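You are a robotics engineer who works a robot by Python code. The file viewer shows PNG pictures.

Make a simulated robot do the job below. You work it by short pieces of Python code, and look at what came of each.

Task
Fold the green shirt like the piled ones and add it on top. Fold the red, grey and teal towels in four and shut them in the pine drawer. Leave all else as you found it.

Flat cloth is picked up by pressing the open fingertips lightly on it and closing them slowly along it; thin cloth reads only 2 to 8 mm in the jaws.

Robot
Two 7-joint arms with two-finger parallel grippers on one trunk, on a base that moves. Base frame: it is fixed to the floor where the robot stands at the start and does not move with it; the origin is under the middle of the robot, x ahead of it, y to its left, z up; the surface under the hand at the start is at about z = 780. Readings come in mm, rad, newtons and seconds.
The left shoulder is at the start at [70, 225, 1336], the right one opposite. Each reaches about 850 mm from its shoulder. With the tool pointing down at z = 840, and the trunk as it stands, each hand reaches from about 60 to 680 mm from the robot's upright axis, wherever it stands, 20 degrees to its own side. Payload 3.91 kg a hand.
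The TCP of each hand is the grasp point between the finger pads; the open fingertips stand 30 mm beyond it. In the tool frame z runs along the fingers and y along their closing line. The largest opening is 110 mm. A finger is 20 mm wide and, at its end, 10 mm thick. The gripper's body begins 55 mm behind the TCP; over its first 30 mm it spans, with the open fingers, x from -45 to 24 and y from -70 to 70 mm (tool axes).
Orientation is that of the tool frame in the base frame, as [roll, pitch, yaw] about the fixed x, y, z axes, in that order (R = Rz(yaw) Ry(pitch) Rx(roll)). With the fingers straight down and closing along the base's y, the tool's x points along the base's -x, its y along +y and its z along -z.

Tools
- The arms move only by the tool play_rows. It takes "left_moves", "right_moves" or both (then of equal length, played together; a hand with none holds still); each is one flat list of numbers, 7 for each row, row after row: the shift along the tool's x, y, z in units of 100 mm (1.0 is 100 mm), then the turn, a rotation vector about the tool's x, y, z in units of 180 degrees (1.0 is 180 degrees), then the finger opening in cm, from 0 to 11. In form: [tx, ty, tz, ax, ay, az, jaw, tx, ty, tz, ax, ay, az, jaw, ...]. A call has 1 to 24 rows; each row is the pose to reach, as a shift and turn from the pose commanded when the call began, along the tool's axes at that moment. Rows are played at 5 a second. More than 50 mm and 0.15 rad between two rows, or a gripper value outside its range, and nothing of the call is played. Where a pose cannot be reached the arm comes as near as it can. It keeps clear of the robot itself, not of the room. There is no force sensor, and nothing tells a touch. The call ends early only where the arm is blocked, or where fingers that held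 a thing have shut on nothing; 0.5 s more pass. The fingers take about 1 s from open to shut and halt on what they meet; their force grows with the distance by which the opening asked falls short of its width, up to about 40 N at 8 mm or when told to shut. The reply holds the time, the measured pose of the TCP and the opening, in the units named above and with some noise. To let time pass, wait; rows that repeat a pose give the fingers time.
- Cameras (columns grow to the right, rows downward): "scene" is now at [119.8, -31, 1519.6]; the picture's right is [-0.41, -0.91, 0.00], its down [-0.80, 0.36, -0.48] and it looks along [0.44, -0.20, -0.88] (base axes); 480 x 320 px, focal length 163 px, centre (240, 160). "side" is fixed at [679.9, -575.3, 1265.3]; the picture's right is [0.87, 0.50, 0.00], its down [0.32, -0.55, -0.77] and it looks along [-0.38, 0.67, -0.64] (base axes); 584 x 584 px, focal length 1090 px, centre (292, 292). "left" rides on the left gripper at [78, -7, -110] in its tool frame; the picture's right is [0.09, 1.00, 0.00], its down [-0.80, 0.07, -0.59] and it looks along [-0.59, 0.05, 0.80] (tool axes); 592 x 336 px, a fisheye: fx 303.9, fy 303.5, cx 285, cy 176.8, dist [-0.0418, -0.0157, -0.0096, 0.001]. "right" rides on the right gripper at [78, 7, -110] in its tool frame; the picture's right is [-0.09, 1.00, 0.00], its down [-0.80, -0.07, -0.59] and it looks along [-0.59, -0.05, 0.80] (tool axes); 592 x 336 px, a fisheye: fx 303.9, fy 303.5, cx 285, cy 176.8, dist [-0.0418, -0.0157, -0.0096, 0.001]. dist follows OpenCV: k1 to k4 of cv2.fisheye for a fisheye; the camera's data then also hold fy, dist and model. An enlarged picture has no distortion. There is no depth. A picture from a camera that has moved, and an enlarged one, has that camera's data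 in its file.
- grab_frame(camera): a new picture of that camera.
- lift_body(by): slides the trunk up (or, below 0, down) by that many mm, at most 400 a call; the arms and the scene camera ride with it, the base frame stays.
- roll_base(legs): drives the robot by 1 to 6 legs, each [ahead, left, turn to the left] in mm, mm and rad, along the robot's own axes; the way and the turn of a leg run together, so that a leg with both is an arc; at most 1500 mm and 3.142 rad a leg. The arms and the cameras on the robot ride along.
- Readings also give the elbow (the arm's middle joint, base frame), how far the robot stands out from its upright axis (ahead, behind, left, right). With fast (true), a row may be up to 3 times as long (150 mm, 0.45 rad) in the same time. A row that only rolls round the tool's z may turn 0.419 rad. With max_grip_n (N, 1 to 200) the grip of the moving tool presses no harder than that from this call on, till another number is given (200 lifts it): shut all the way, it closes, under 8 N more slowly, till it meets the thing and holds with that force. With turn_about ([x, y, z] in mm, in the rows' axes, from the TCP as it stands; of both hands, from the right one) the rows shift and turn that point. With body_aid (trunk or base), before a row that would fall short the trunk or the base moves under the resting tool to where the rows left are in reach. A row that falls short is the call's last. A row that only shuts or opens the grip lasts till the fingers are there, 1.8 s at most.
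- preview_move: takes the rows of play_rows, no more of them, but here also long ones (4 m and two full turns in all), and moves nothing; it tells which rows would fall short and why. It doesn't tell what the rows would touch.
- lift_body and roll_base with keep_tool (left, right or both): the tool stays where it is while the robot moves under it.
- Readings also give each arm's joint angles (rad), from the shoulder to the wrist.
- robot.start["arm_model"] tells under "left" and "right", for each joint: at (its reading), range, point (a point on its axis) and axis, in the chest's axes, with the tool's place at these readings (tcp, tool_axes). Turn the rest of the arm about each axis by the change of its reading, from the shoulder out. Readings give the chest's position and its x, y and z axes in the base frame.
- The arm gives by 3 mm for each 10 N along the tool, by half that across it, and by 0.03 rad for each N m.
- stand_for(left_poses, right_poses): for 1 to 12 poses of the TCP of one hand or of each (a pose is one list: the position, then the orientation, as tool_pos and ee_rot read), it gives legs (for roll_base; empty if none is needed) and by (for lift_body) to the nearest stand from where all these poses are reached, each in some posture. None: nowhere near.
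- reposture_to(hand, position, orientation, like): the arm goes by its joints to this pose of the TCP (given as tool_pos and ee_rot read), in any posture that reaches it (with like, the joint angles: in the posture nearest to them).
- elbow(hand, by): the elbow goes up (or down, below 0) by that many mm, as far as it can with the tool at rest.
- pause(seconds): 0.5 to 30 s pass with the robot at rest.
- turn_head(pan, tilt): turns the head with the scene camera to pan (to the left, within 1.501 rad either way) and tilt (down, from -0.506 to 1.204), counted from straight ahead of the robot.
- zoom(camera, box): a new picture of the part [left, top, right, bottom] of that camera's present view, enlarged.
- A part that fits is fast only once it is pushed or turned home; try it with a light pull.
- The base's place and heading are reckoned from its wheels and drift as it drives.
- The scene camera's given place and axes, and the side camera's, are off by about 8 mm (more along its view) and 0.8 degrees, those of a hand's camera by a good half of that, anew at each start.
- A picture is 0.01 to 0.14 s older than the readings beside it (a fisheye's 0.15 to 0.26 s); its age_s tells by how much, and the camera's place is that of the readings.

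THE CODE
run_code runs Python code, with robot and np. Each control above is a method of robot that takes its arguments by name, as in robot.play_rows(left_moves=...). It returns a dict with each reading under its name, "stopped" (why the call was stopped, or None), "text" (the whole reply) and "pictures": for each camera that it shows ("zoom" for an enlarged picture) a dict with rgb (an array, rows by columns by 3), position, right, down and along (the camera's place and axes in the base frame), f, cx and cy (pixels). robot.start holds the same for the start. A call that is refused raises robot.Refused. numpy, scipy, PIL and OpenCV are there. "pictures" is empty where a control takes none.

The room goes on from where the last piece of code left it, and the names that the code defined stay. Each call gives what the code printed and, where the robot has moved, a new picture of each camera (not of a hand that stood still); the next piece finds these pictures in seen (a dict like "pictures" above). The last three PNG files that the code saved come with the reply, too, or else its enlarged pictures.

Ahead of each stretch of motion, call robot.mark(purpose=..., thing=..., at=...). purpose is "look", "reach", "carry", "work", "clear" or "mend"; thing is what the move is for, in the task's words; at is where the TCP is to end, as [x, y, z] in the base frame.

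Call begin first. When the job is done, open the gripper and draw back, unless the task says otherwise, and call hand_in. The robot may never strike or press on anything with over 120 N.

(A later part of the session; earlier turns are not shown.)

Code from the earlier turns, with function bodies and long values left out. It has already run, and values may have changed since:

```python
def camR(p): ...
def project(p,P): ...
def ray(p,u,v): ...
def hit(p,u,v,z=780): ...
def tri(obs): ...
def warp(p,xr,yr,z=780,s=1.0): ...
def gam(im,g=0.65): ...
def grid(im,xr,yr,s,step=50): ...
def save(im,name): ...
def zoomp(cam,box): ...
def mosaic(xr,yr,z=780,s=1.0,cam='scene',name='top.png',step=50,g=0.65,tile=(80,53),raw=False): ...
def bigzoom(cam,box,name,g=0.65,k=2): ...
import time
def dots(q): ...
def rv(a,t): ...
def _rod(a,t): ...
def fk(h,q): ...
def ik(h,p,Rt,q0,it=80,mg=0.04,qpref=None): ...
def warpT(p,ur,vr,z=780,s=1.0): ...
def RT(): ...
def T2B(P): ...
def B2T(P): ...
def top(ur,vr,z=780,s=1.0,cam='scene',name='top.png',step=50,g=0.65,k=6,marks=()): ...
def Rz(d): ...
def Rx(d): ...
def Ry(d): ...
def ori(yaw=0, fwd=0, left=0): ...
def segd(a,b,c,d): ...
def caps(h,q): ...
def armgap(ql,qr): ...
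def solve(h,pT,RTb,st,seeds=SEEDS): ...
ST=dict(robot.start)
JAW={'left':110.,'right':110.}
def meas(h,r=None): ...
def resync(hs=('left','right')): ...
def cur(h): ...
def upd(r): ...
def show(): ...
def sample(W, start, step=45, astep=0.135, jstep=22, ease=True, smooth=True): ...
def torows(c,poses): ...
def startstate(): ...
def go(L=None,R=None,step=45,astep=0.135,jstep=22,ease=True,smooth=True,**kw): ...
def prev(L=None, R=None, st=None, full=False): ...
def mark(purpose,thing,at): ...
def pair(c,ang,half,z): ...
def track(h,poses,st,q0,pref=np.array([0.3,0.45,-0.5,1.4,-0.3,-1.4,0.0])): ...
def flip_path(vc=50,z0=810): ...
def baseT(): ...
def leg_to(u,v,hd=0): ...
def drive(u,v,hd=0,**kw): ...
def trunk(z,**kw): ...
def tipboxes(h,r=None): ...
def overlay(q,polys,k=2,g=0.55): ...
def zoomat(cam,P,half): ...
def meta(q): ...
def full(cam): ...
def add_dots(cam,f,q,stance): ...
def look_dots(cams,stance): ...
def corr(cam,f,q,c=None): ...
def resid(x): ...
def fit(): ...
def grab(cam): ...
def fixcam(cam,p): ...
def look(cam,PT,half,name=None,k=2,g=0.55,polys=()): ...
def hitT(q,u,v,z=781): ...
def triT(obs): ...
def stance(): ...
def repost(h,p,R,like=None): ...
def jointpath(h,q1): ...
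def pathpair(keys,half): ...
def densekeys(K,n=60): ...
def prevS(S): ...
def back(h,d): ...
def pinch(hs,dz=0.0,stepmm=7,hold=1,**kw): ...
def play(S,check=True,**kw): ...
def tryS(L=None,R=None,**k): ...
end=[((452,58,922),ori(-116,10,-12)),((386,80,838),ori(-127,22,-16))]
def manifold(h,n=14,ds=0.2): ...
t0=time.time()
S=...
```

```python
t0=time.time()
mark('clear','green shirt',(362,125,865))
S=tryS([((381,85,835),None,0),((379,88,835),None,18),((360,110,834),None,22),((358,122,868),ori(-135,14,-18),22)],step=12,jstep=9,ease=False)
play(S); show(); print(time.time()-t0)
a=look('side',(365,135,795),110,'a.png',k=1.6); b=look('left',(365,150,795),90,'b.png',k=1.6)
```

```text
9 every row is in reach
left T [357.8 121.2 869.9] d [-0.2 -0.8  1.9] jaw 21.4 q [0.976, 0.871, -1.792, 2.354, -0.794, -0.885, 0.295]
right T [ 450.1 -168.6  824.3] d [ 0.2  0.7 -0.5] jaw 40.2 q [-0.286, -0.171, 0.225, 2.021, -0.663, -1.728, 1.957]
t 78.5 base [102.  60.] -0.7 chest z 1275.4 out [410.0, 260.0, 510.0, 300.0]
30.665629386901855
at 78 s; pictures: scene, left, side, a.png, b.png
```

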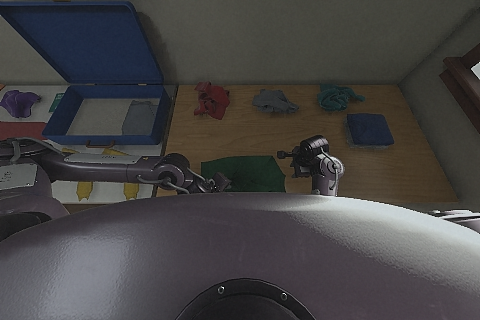

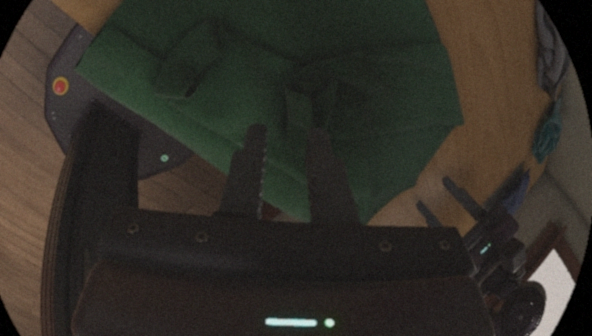

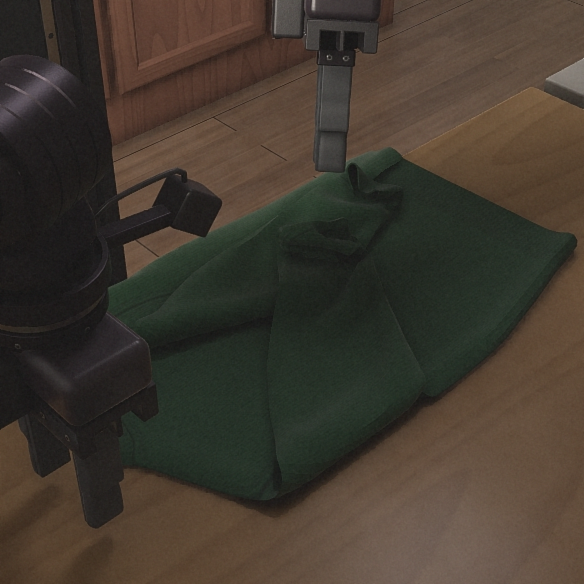

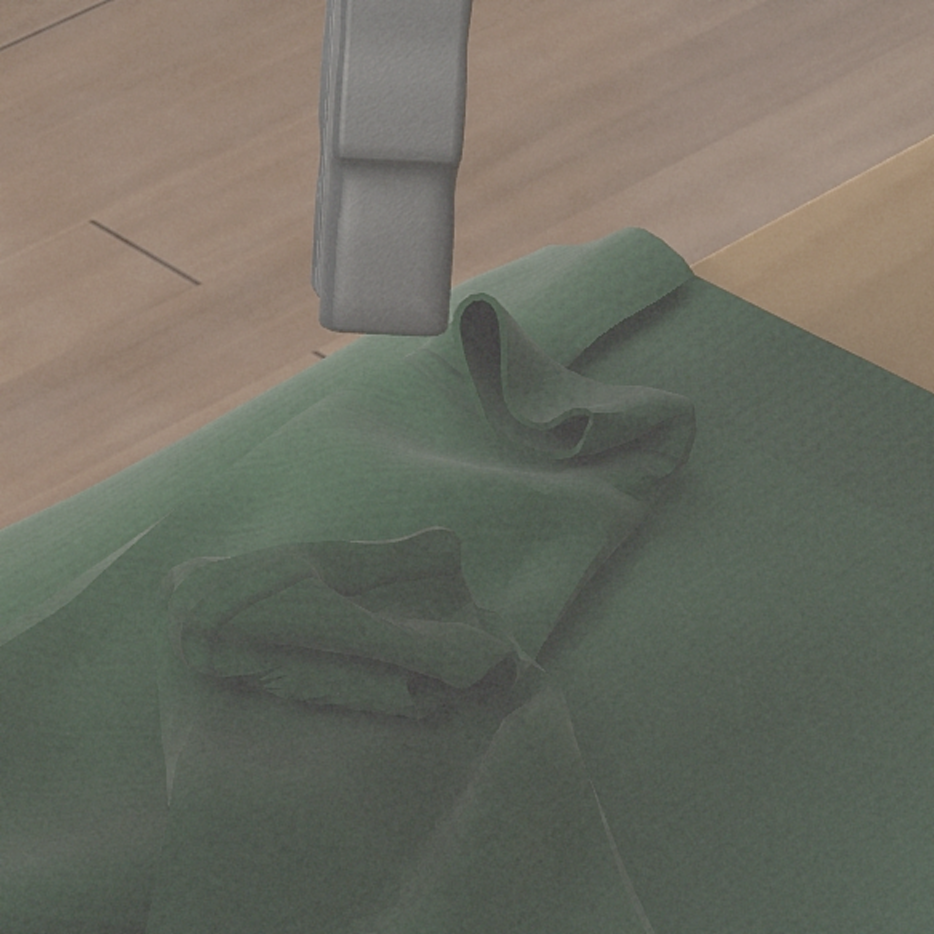

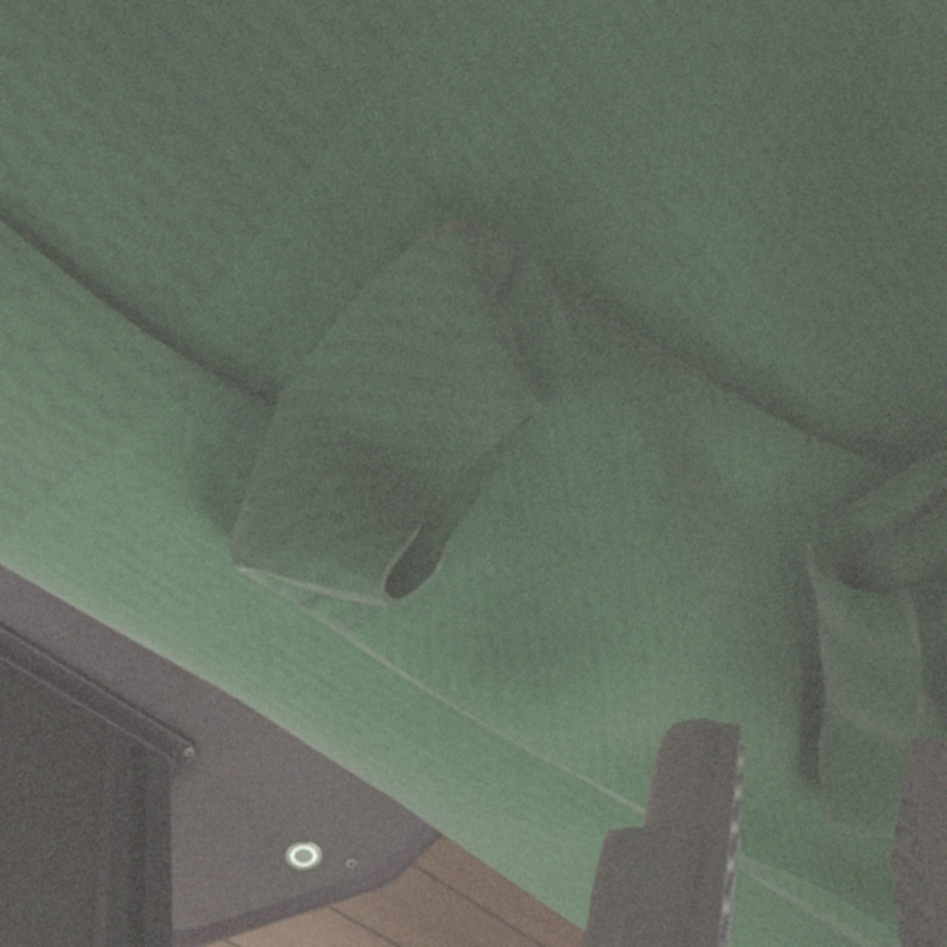

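```python
print(triT([(a,476,296),(b,392,597)]),triT([(a,590,410),(b,540,405)]),triT([(a,692,400),(b,450,222)]),triT([(a,447,530),(b,810,545)]),triT([(a,693,272),(b,0,208)]))
t=top((260,600),(-180,280),z=786,s=2.0,cam='left',name='tl.png',step=25,k=2.5)
t=top((260,600),(-180,280),z=786,s=2.0,cam='right',name='tr.png',step=25,k=2.5)
```

```text
(array([341.4, 159.8, 808.6]), array([0.6, 0.6])) (array([371.6, 159.3, 798.9]), array([0.3, 0.3])) (array([378.3, 180.1, 794.4]), array([1., 1.])) (array([384.6, 114.1, 800.5]), array([3.4, 3.4])) (array([344.5, 214. , 791.5]), array([1.6, 1.6]))
at 78 s; pictures: tl.png, tr.png
```

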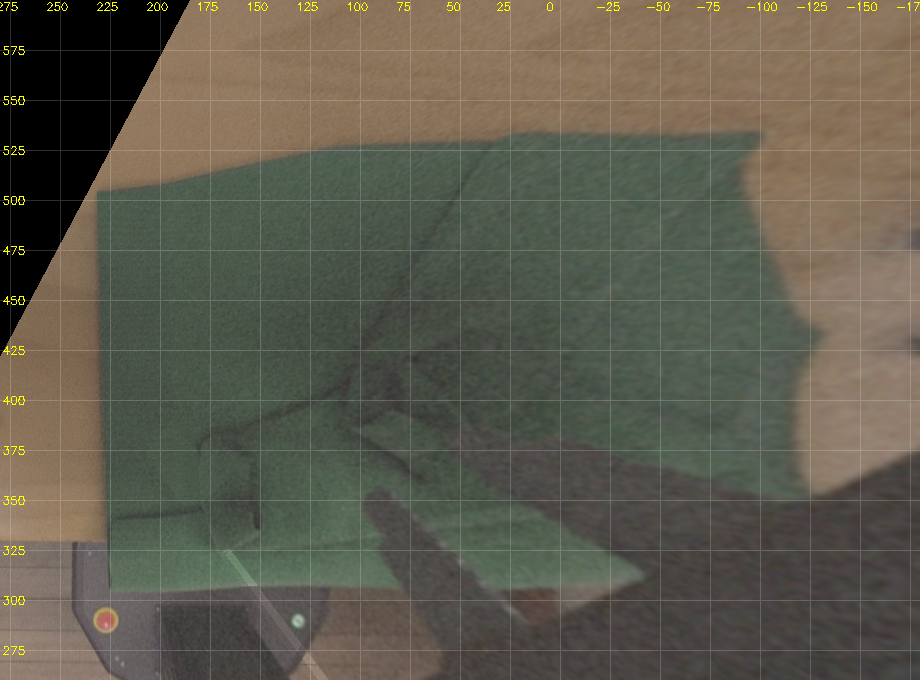

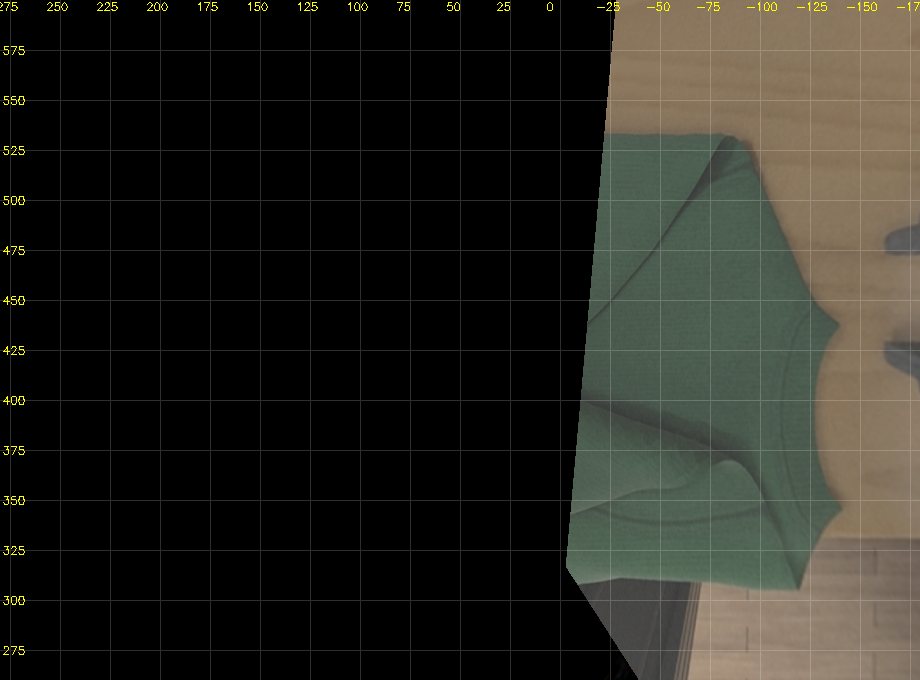

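```python
t0=time.time()
mark('reach','green shirt',(528,-66,835))
trunk(1345)
S=tryS([((430,185,905),ori(-70,8,-8),30),((500,202,838),ori(0),30)],[((490,-130,885),ori(-45),30),((528,-66,840),ori(0),30)])
play(S); show(); print(time.time()-t0)
t=top((420,580),(120,280),z=784,s=3.5,cam='left',name='tl.png',step=20,k=3,marks=[cur('left')[0]])
t=top((440,600),(-150,10),z=788,s=3.5,cam='right',name='tr.png',step=20,k=3,marks=[cur('right')[0]])
```

```text
19 every row is in reach
left T [500.  202.6 839.1] d [0.  0.6 1.1] jaw 30.4 q [0.822, 0.648, -1.386, 1.595, -1.251, -0.583, 2.372]
right T [527.4 -65.6 840.2] d [-0.6  0.4  0.2] jaw 30.8 q [0.066, -0.021, -0.086, 1.513, -1.058, -1.588, 1.14]
t 84.1 base [102.  60.] -0.7 chest z 1345.3 out [490.0, 260.0, 460.0, 280.0]
4.806044340133667
at 84 s; pictures: scene, right, left, side, tl.png, tr.png
```

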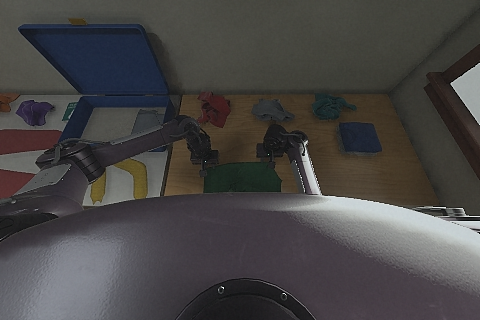

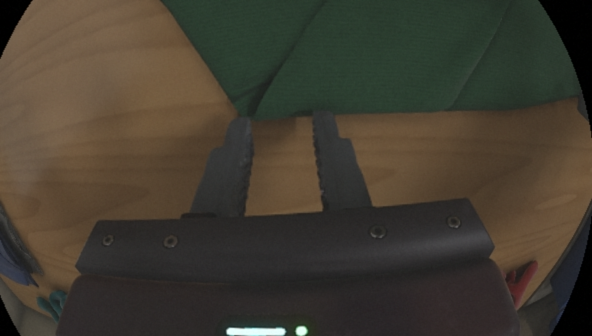

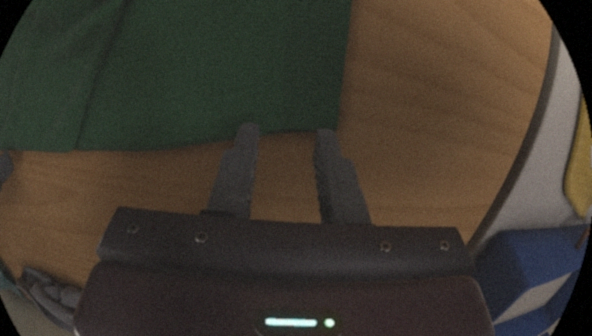

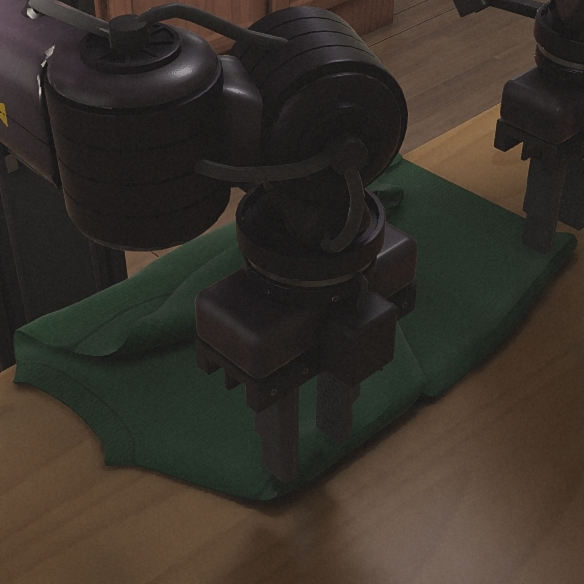

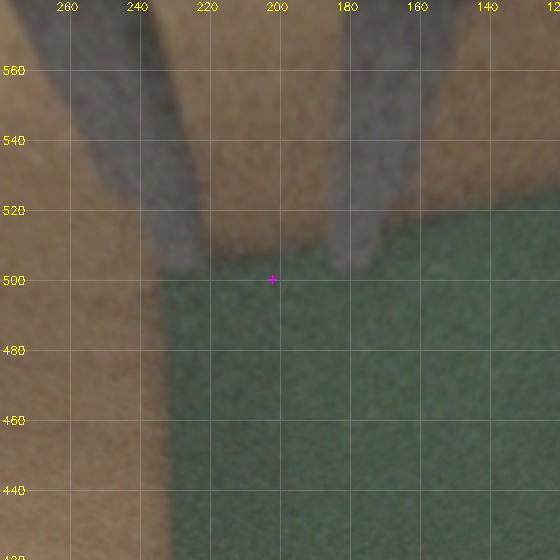

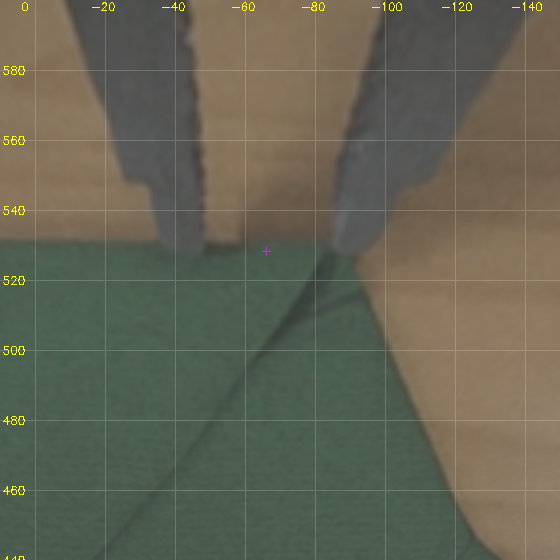

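```python
def pinch(shift,stepmm=6,hold=1,**kw):
    # shift: hand -> shift of the TCP while the jaws close
    S={}; n=int(np.ceil(max(JAW[h] for h in shift)/stepmm))
    for h,d in shift.items():
        p,R=cur(h); d=np.array(d,float)
        S[h]=[(p+d*max(i-0.5,0)/(n-0.5),R,JAW[h]*max(1-(i+1)/n,0)) for i in range(n)]+[(p+d,R,0.)]*hold
    return play(S,check=False,**kw)
t0=time.time()
mark('reach','green shirt',(528,-62,812))
go(L=[((503,204,822),),((503,204,810),)],R=[((528,-62,824),),((528,-62,812),)],step=16); show()
mark('work','green shirt',(432,-50,825))
pinch({'left':(0,-12,0.5),'right':(0,11,0.5)}); show(); print(time.time()-t0)
def gripview(name='g.png',hs=('left','right'),half=70):
    save(np.hstack([look(h,cur(h)[0]+cur(h)[1][:,2]*25,half,k=1)['im'] for h in hs]),name)
gripview()
```

```text
left T [503.7 204.  812.5] d [ 0.7 -0.   2.5] jaw 29.2 q [0.796, 0.618, -1.405, 1.503, -1.171, -0.583, 2.285]
right T [528.4 -61.5 814.1] d [0.4 0.5 2.1] jaw 30.0 q [0.098, 0.073, -0.213, 1.433, -0.974, -1.459, 1.171]
t 85.4 base [102.  60.] -0.7 chest z 1345.3 out [490.0, 260.0, 460.0, 300.0]
left T [503.9 193.  812.7] d [0.9 1.  2.2] jaw 2.3 q [0.796, 0.586, -1.405, 1.491, -1.185, -0.599, 2.306]
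right T [528.4 -51.3 814.2] d [ 0.4 -0.3  1.7] jaw 4.3 q [0.106, 0.066, -0.239, 1.426, -0.955, -1.464, 1.18]
t 87.5 base [102.  60.] -0.7 chest z 1345.3 out [490.0, 260.0, 450.0, 300.0]
50.35106563568115
at 87 s; pictures: scene, right, left, side, g.png
```

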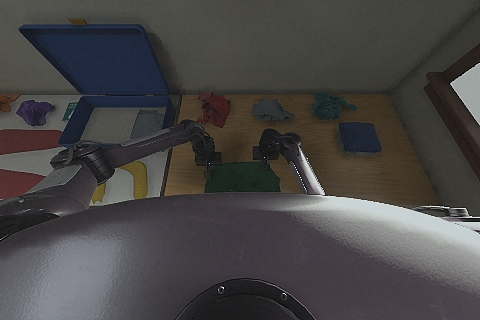

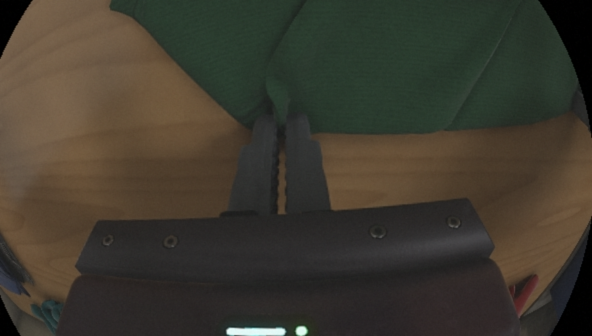

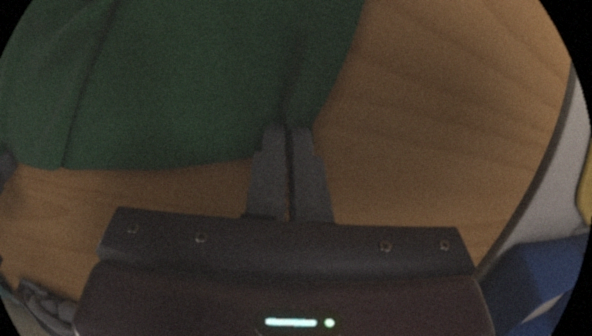

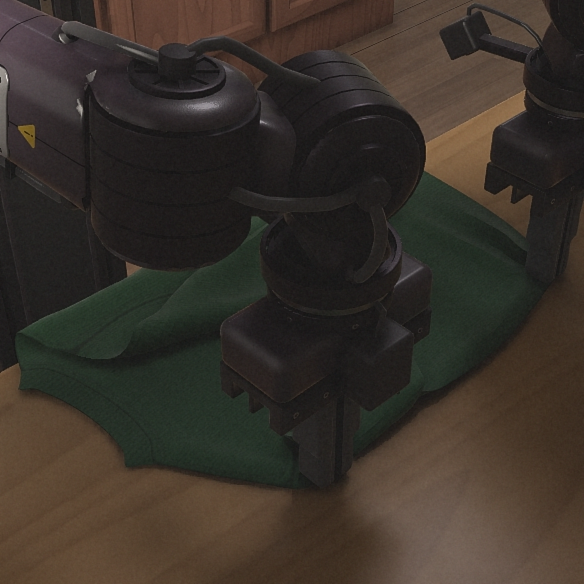

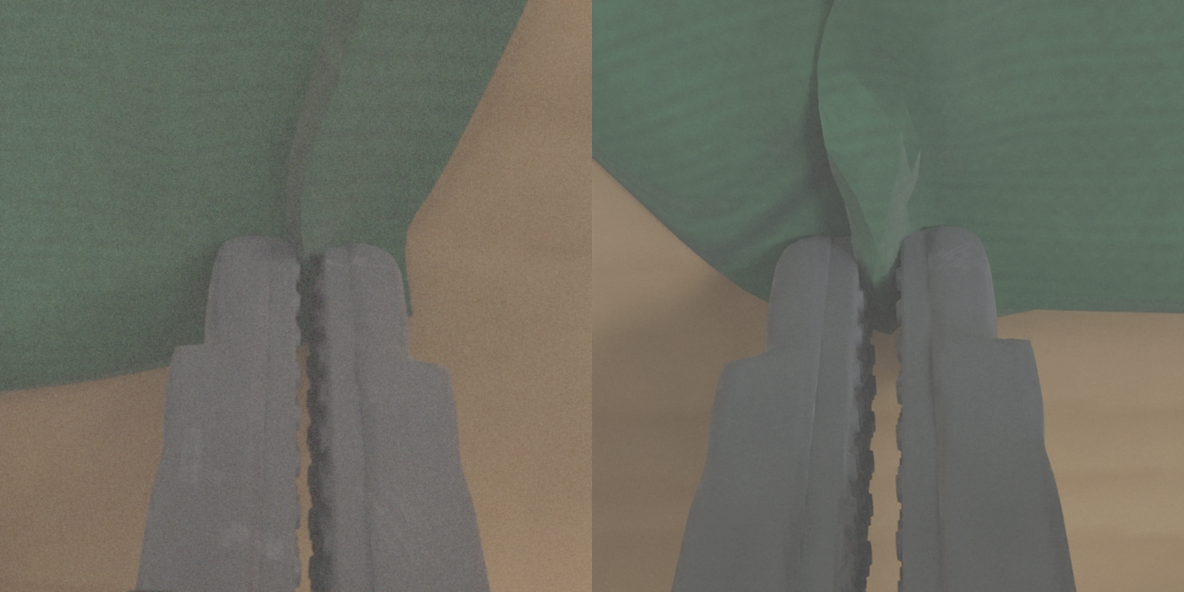

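```python
def tp(tip,R,j=None): return (np.array(tip,float)-30*R[:,2],R,j)
t0=time.time()
S=tryS([tp((497,193,806),ori(0,6)),tp((480,193,826),ori(0,18)),tp((461,193,824),ori(0,31)),tp((449,193,804),ori(0,40))],
       [tp((518,-51,813),ori(0,6)),tp((492,-51,838),ori(0,18)),tp((463,-51,836),ori(0,31)),tp((444,-51,810),ori(0,40))],step=16,astep=0.1)
play(S); show(); print(time.time()-t0)
t=top((360,600),(-180,280),z=786,s=2.2,cam='scene',name='t.png',step=25)
gripview(half=110)
```

```text
11 every row is in reach
left T [430.5 193.1 827.7] d [0.7 0.1 0.7] jaw 2.0 q [1.07, 0.581, -2.529, 1.929, 0.649, -1.215, 1.733]
right T [424.  -51.1 833.1] d [-0.8 -0.1  0.1] jaw 3.9 q [0.595, 0.691, -2.044, 1.892, 0.99, -1.094, 1.018]
t 90.8 base [102.  60.] -0.7 chest z 1344.4 out [370.0, 260.0, 460.0, 480.0]
59.73268413543701
at 91 s; pictures: scene, right, left, side, t.png, g.png
```

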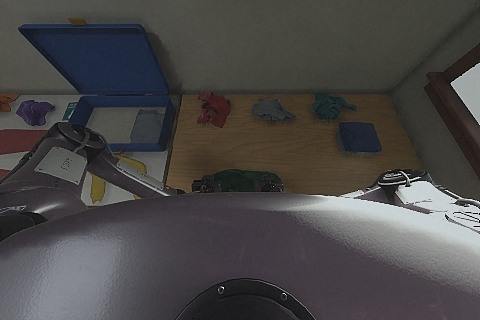

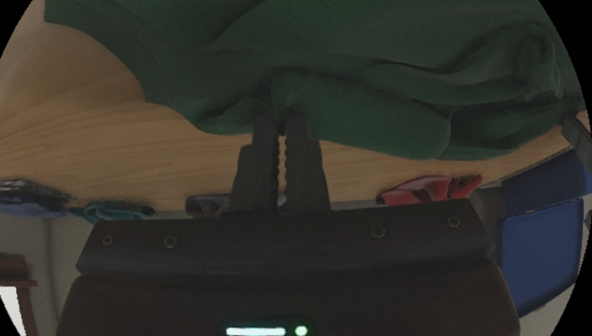

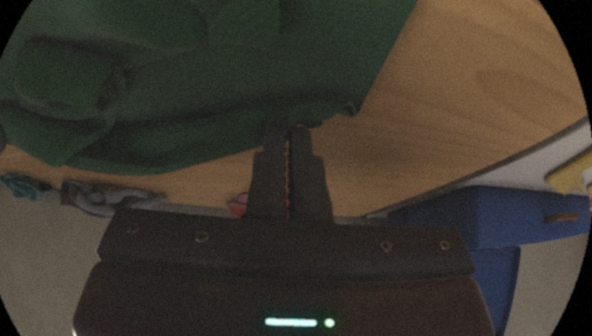

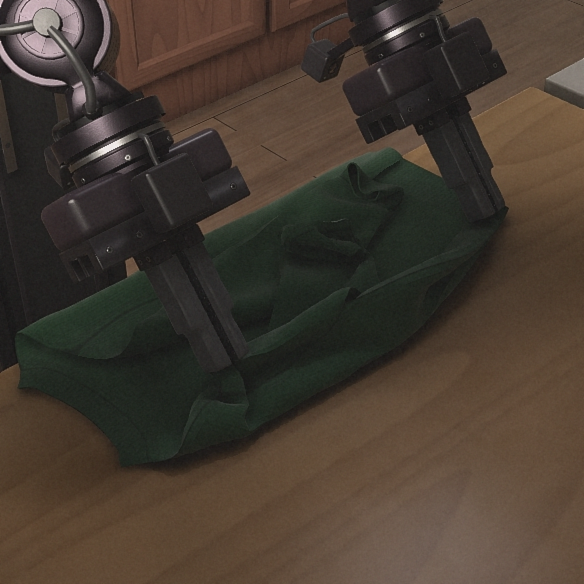

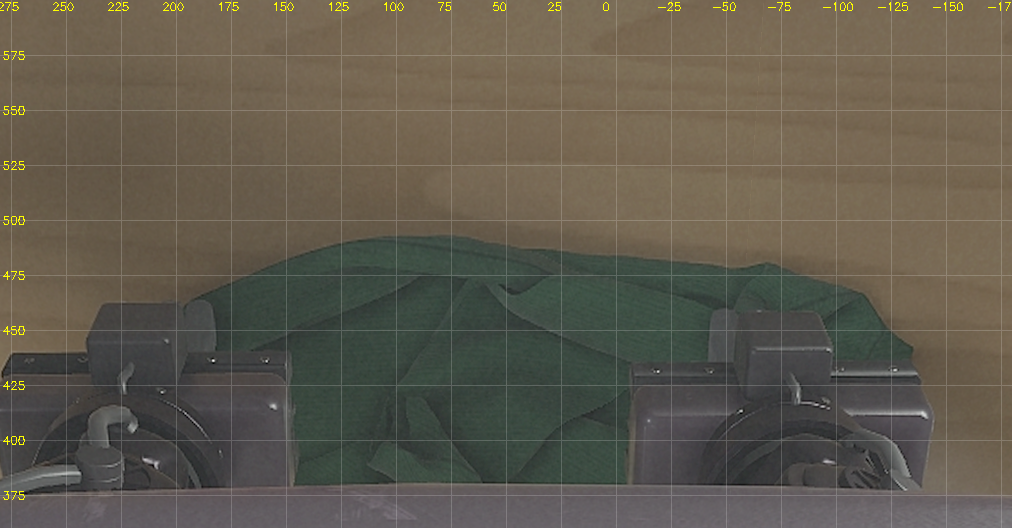

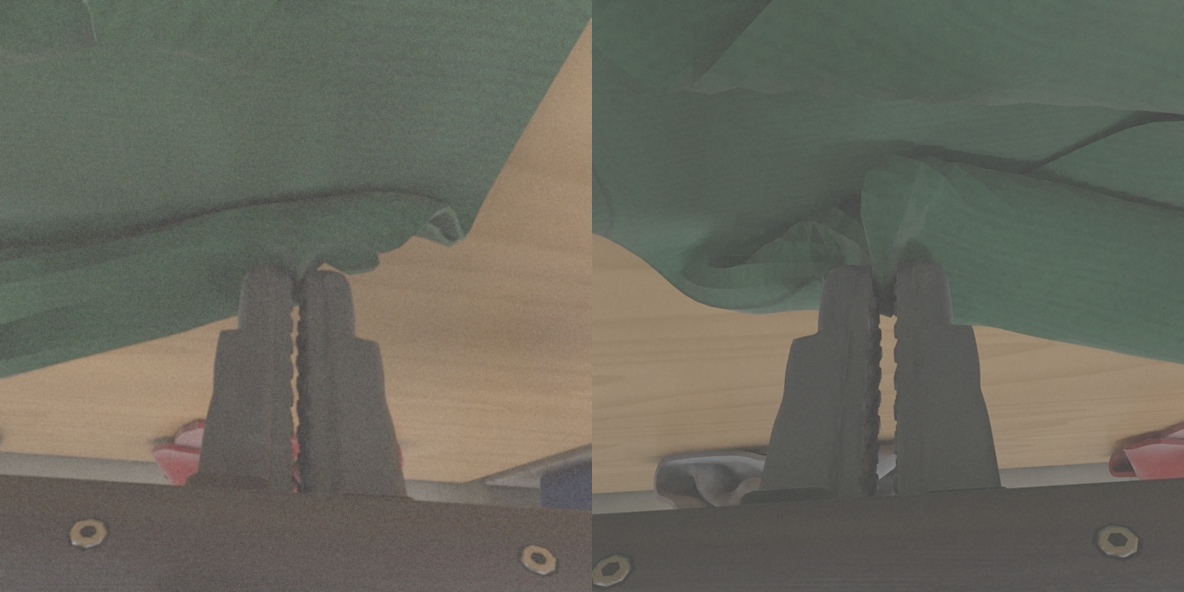

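```python
a=look('side',(465,100,795),130,'a.png',k=1.8,g=0.5); b=look('side',(460,-50,795),130,'b.png',k=1.8,g=0.5); c=look('scene',(450,60,795),32,'c.png',k=2.4,g=0.5)
```

```text
at 91 s; pictures: a.png, b.png, c.png
```

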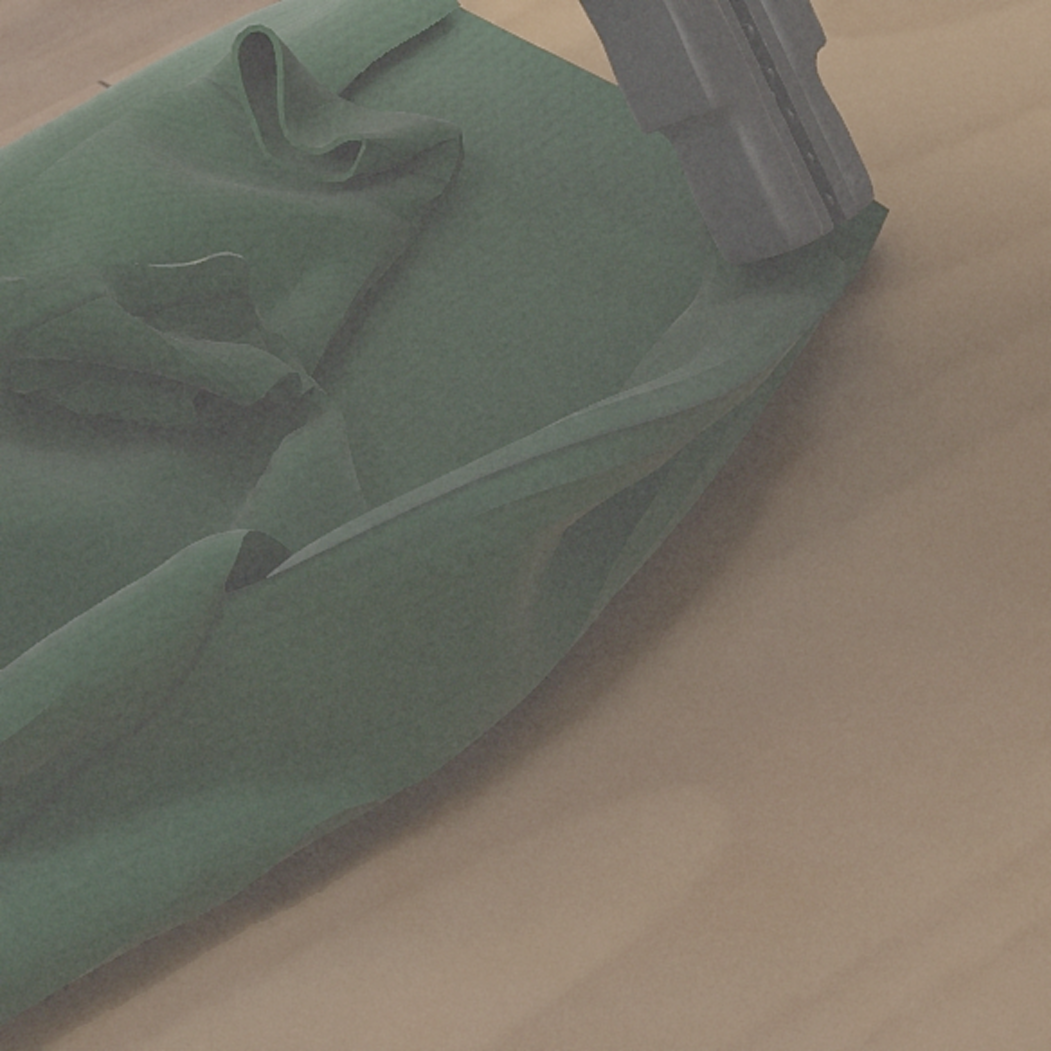

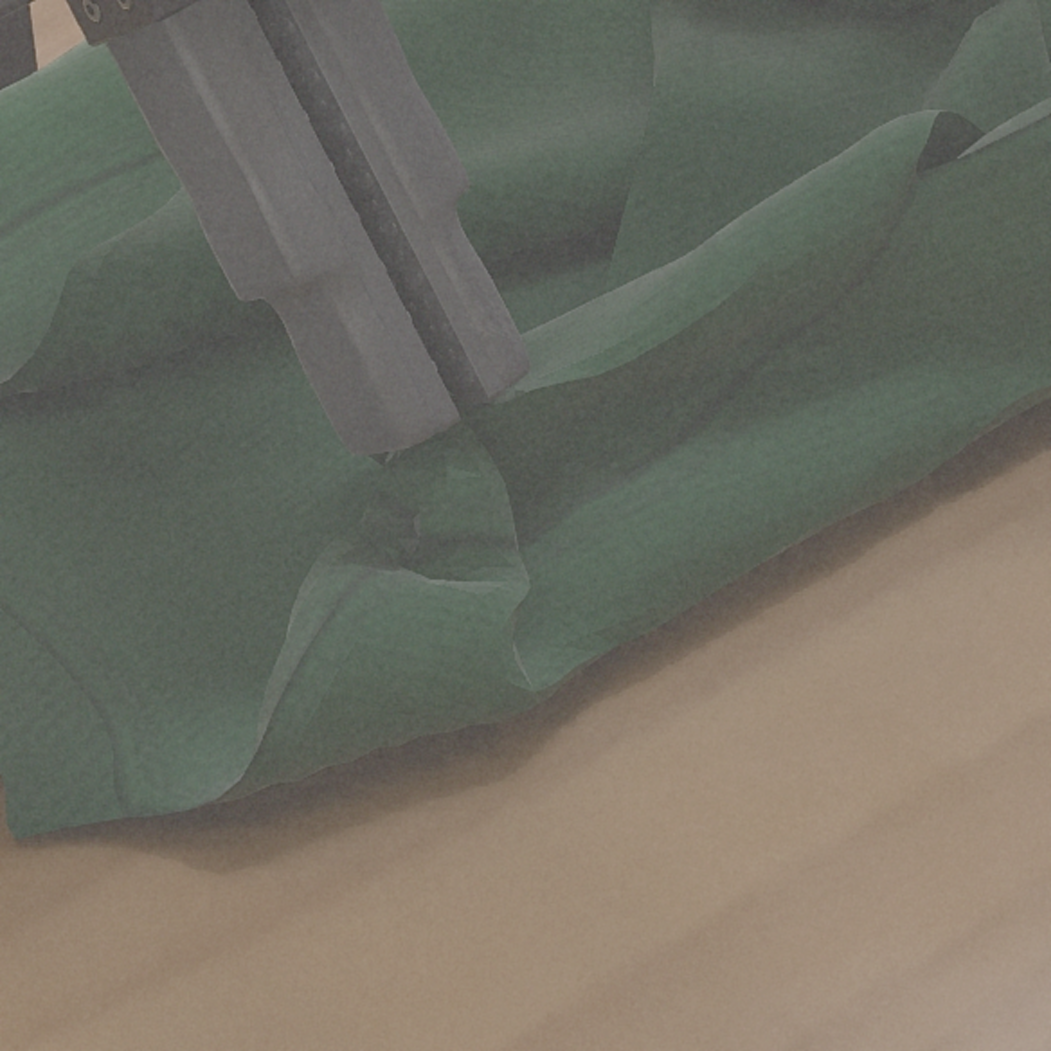

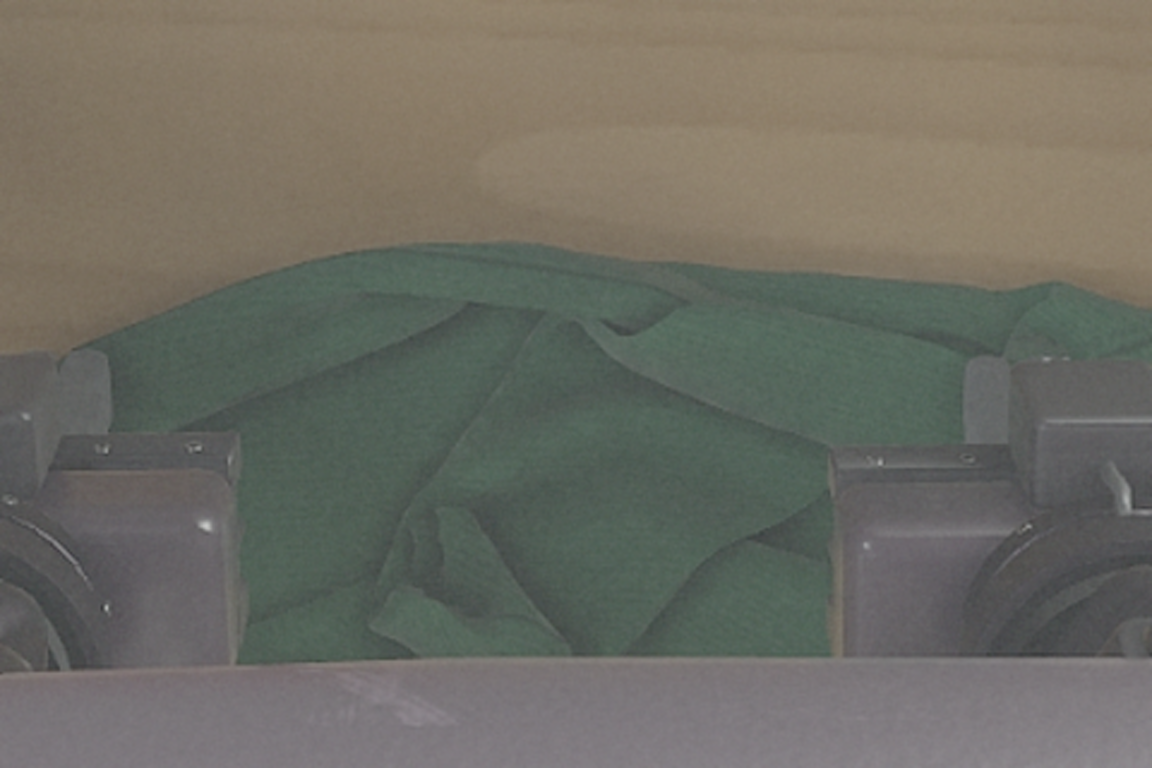

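```python
t0=time.time()
S=tryS([tp((438,199,812),ori(0,44)),tp((425,202,806),ori(0,46))],[tp((434,-57,818),ori(0,44)),tp((424,-60,812),ori(0,46))],step=9,astep=0.1,ease=False)
play(S); show(); print(time.time()-t0)
a=look('side',(460,70,795),200,'a.png',k=1.8,g=0.5); t=top((360,560),(-180,280),z=790,s=2.2,cam='scene',name='t.png',step=25)
```

```text
4 every row is in reach
left T [403.9 201.8 827.1] d [ 0.5 -0.2  0.3] jaw 2.0 q [0.833, 0.517, -2.56, 1.822, 1.401, -1.161, 1.101]
right T [401.6 -59.2 833.6] d [-0.8  0.8  0.8] jaw 3.9 q [0.506, 0.634, -2.117, 1.834, 1.347, -0.976, 0.784]
t 92.1 base [102.  60.] -0.7 chest z 1344.6 out [340.0, 260.0, 440.0, 470.0]
25.27049946784973
at 92 s; pictures: scene, right, left, side, a.png, t.png
```

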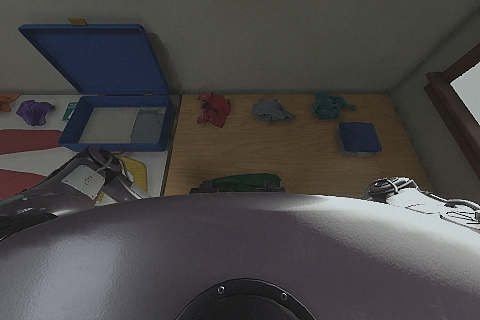

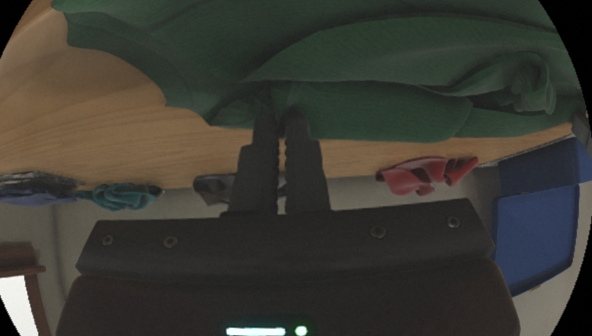

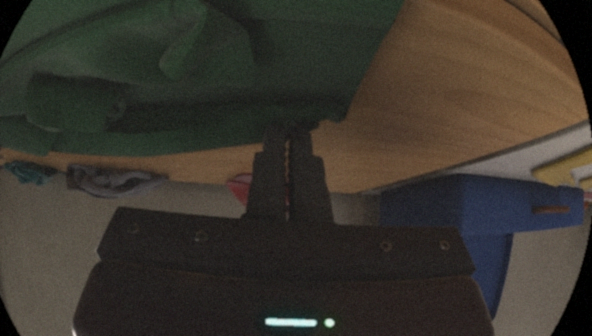

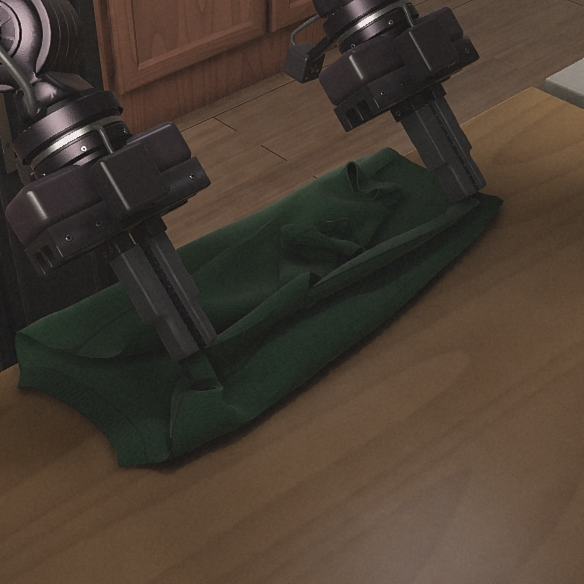

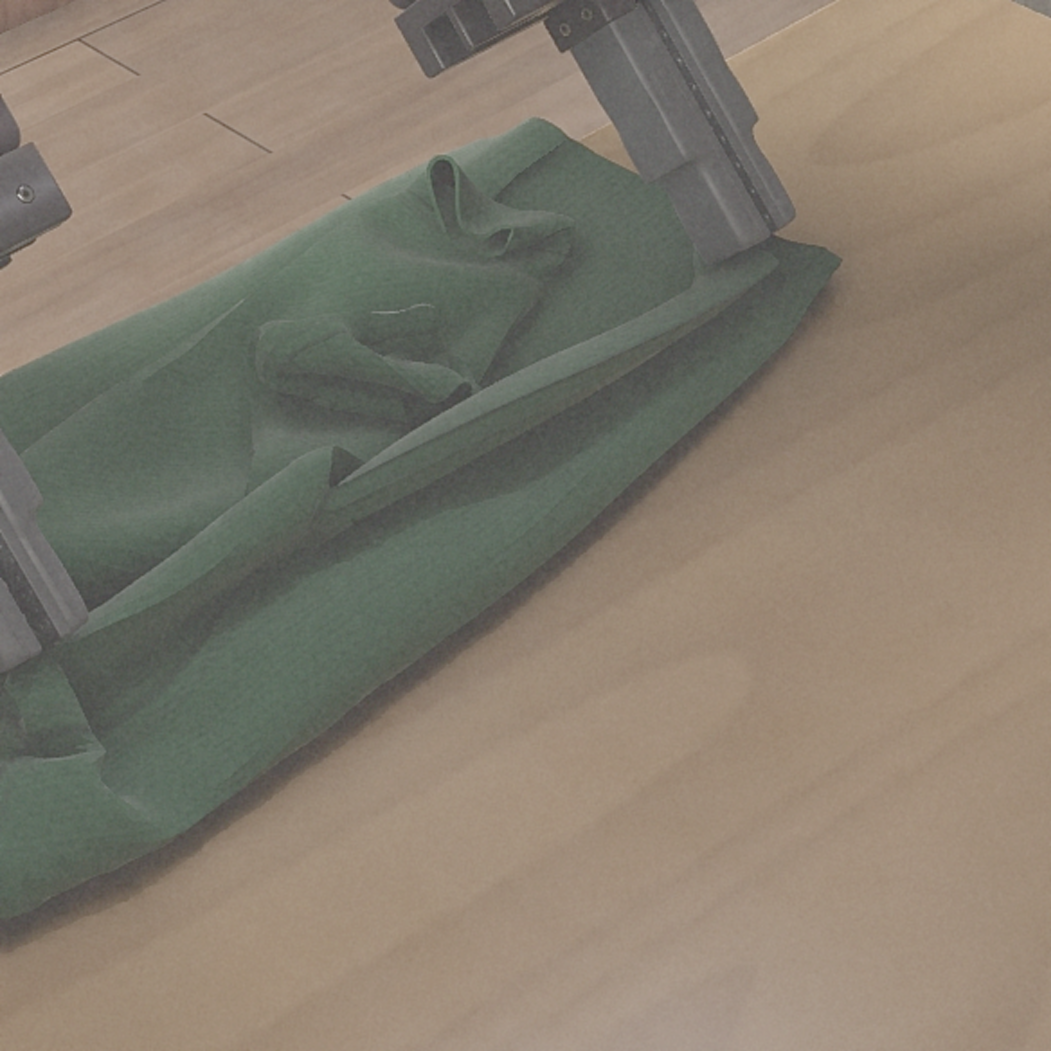

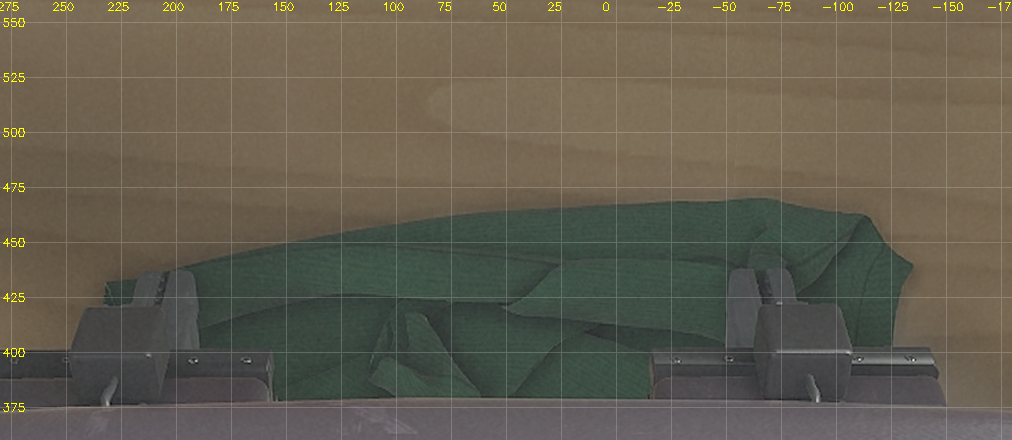

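```python
t0=time.time()
mark('clear','green shirt',(385,-64,860))
S=tryS([tp((425,203,803),ori(0,44),8),tp((423,206,800),ori(0,40),14),tp((392,207,799),ori(0,26),14),tp((384,207,830),ori(0,16),14)],
       [tp((424,-61,810),ori(0,44),8),tp((422,-63,807),ori(0,40),16),tp((394,-64,808),ori(0,26),16),tp((386,-64,838),ori(0,16),16)],step=12,astep=0.1,jstep=7,ease=False)
play(S); show(); print(time.time()-t0)
a=look('side',(430,50,795),240,'a.png',k=1.8,g=0.5); t=top((360,560),(-180,280),z=790,s=2.2,cam='scene',name='t.png',step=25)
```

```text
8 every row is in reach
left T [375.6 207.  859.8] d [-0.1 -0.   1. ] jaw 14.0 q [0.297, 0.96, -1.25, 2.155, -0.686, -1.131, 2.028]
right T [376.6 -63.6 867.6] d [-1.1  0.4  0.8] jaw 16.0 q [-0.141, 0.782, -0.838, 2.164, -0.44, -1.271, 1.492]
t 94.6 base [102.  60.] -0.7 chest z 1344.3 out [300.0, 260.0, 530.0, 500.0]
30.70689296722412
at 95 s; pictures: scene, right, left, side, a.png, t.png
```

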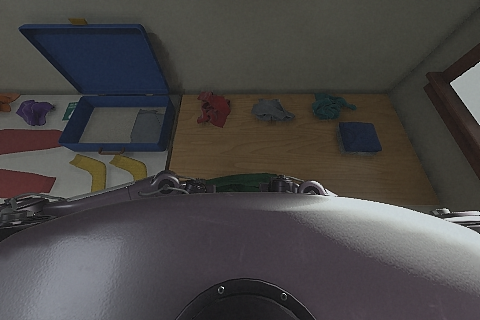

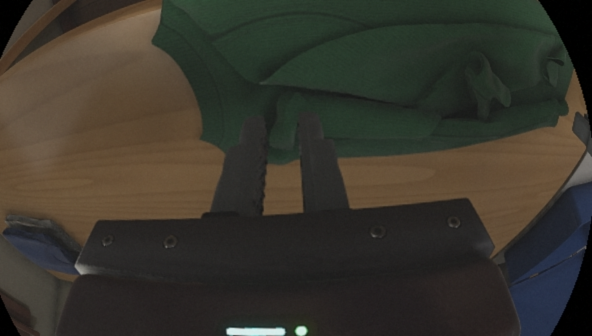

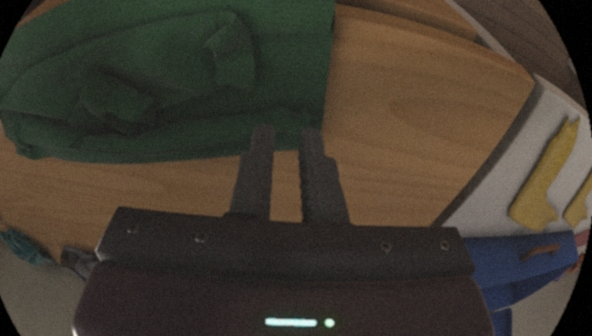

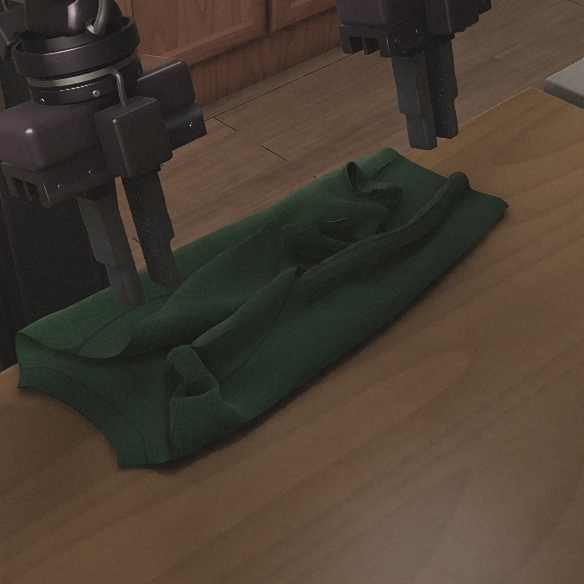

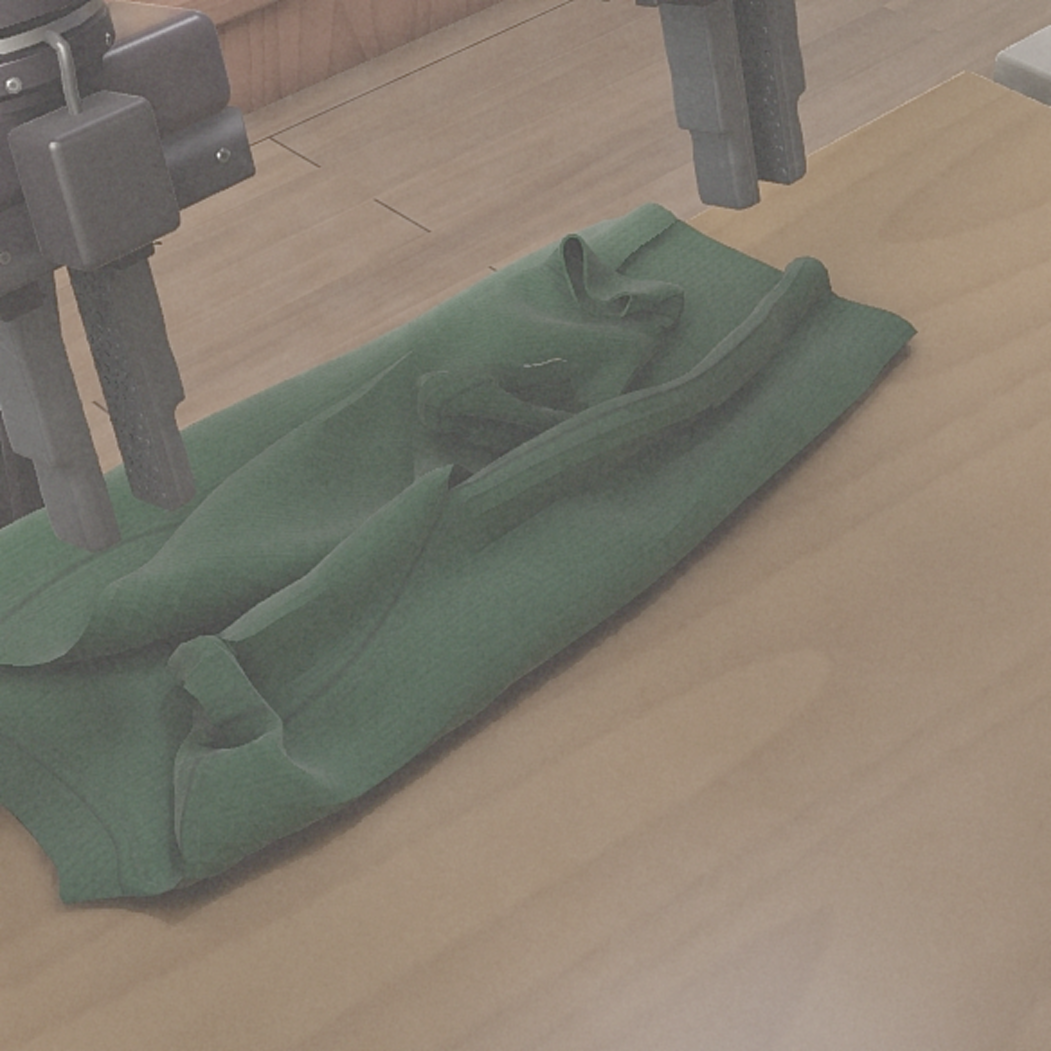

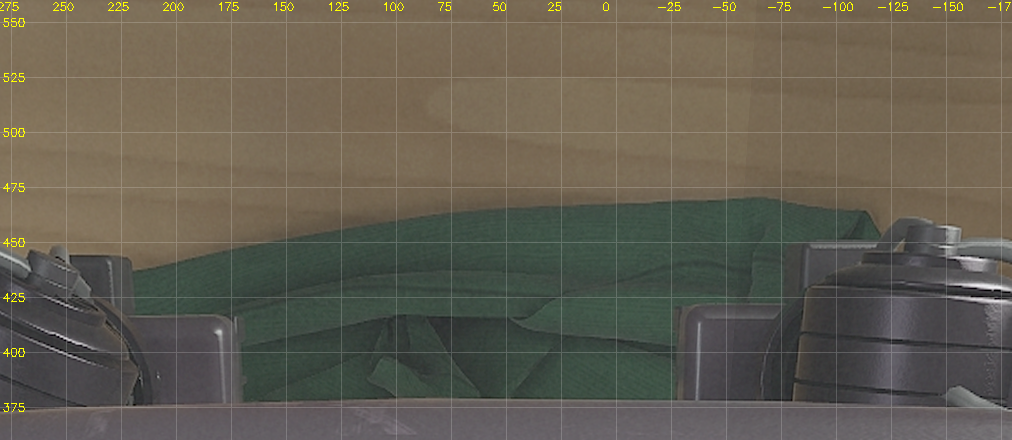

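```python
b=look('right',(410,0,795),150,'b.png',k=1.8,g=0.5); c=look('left',(400,140,795),140,'c.png',k=1.8,g=0.5)
t=top((270,500),(-170,60),z=785,s=3,cam='right',name='tr.png',step=20,k=2.5)
```

```text
at 95 s; pictures: b.png, c.png, tr.png
```

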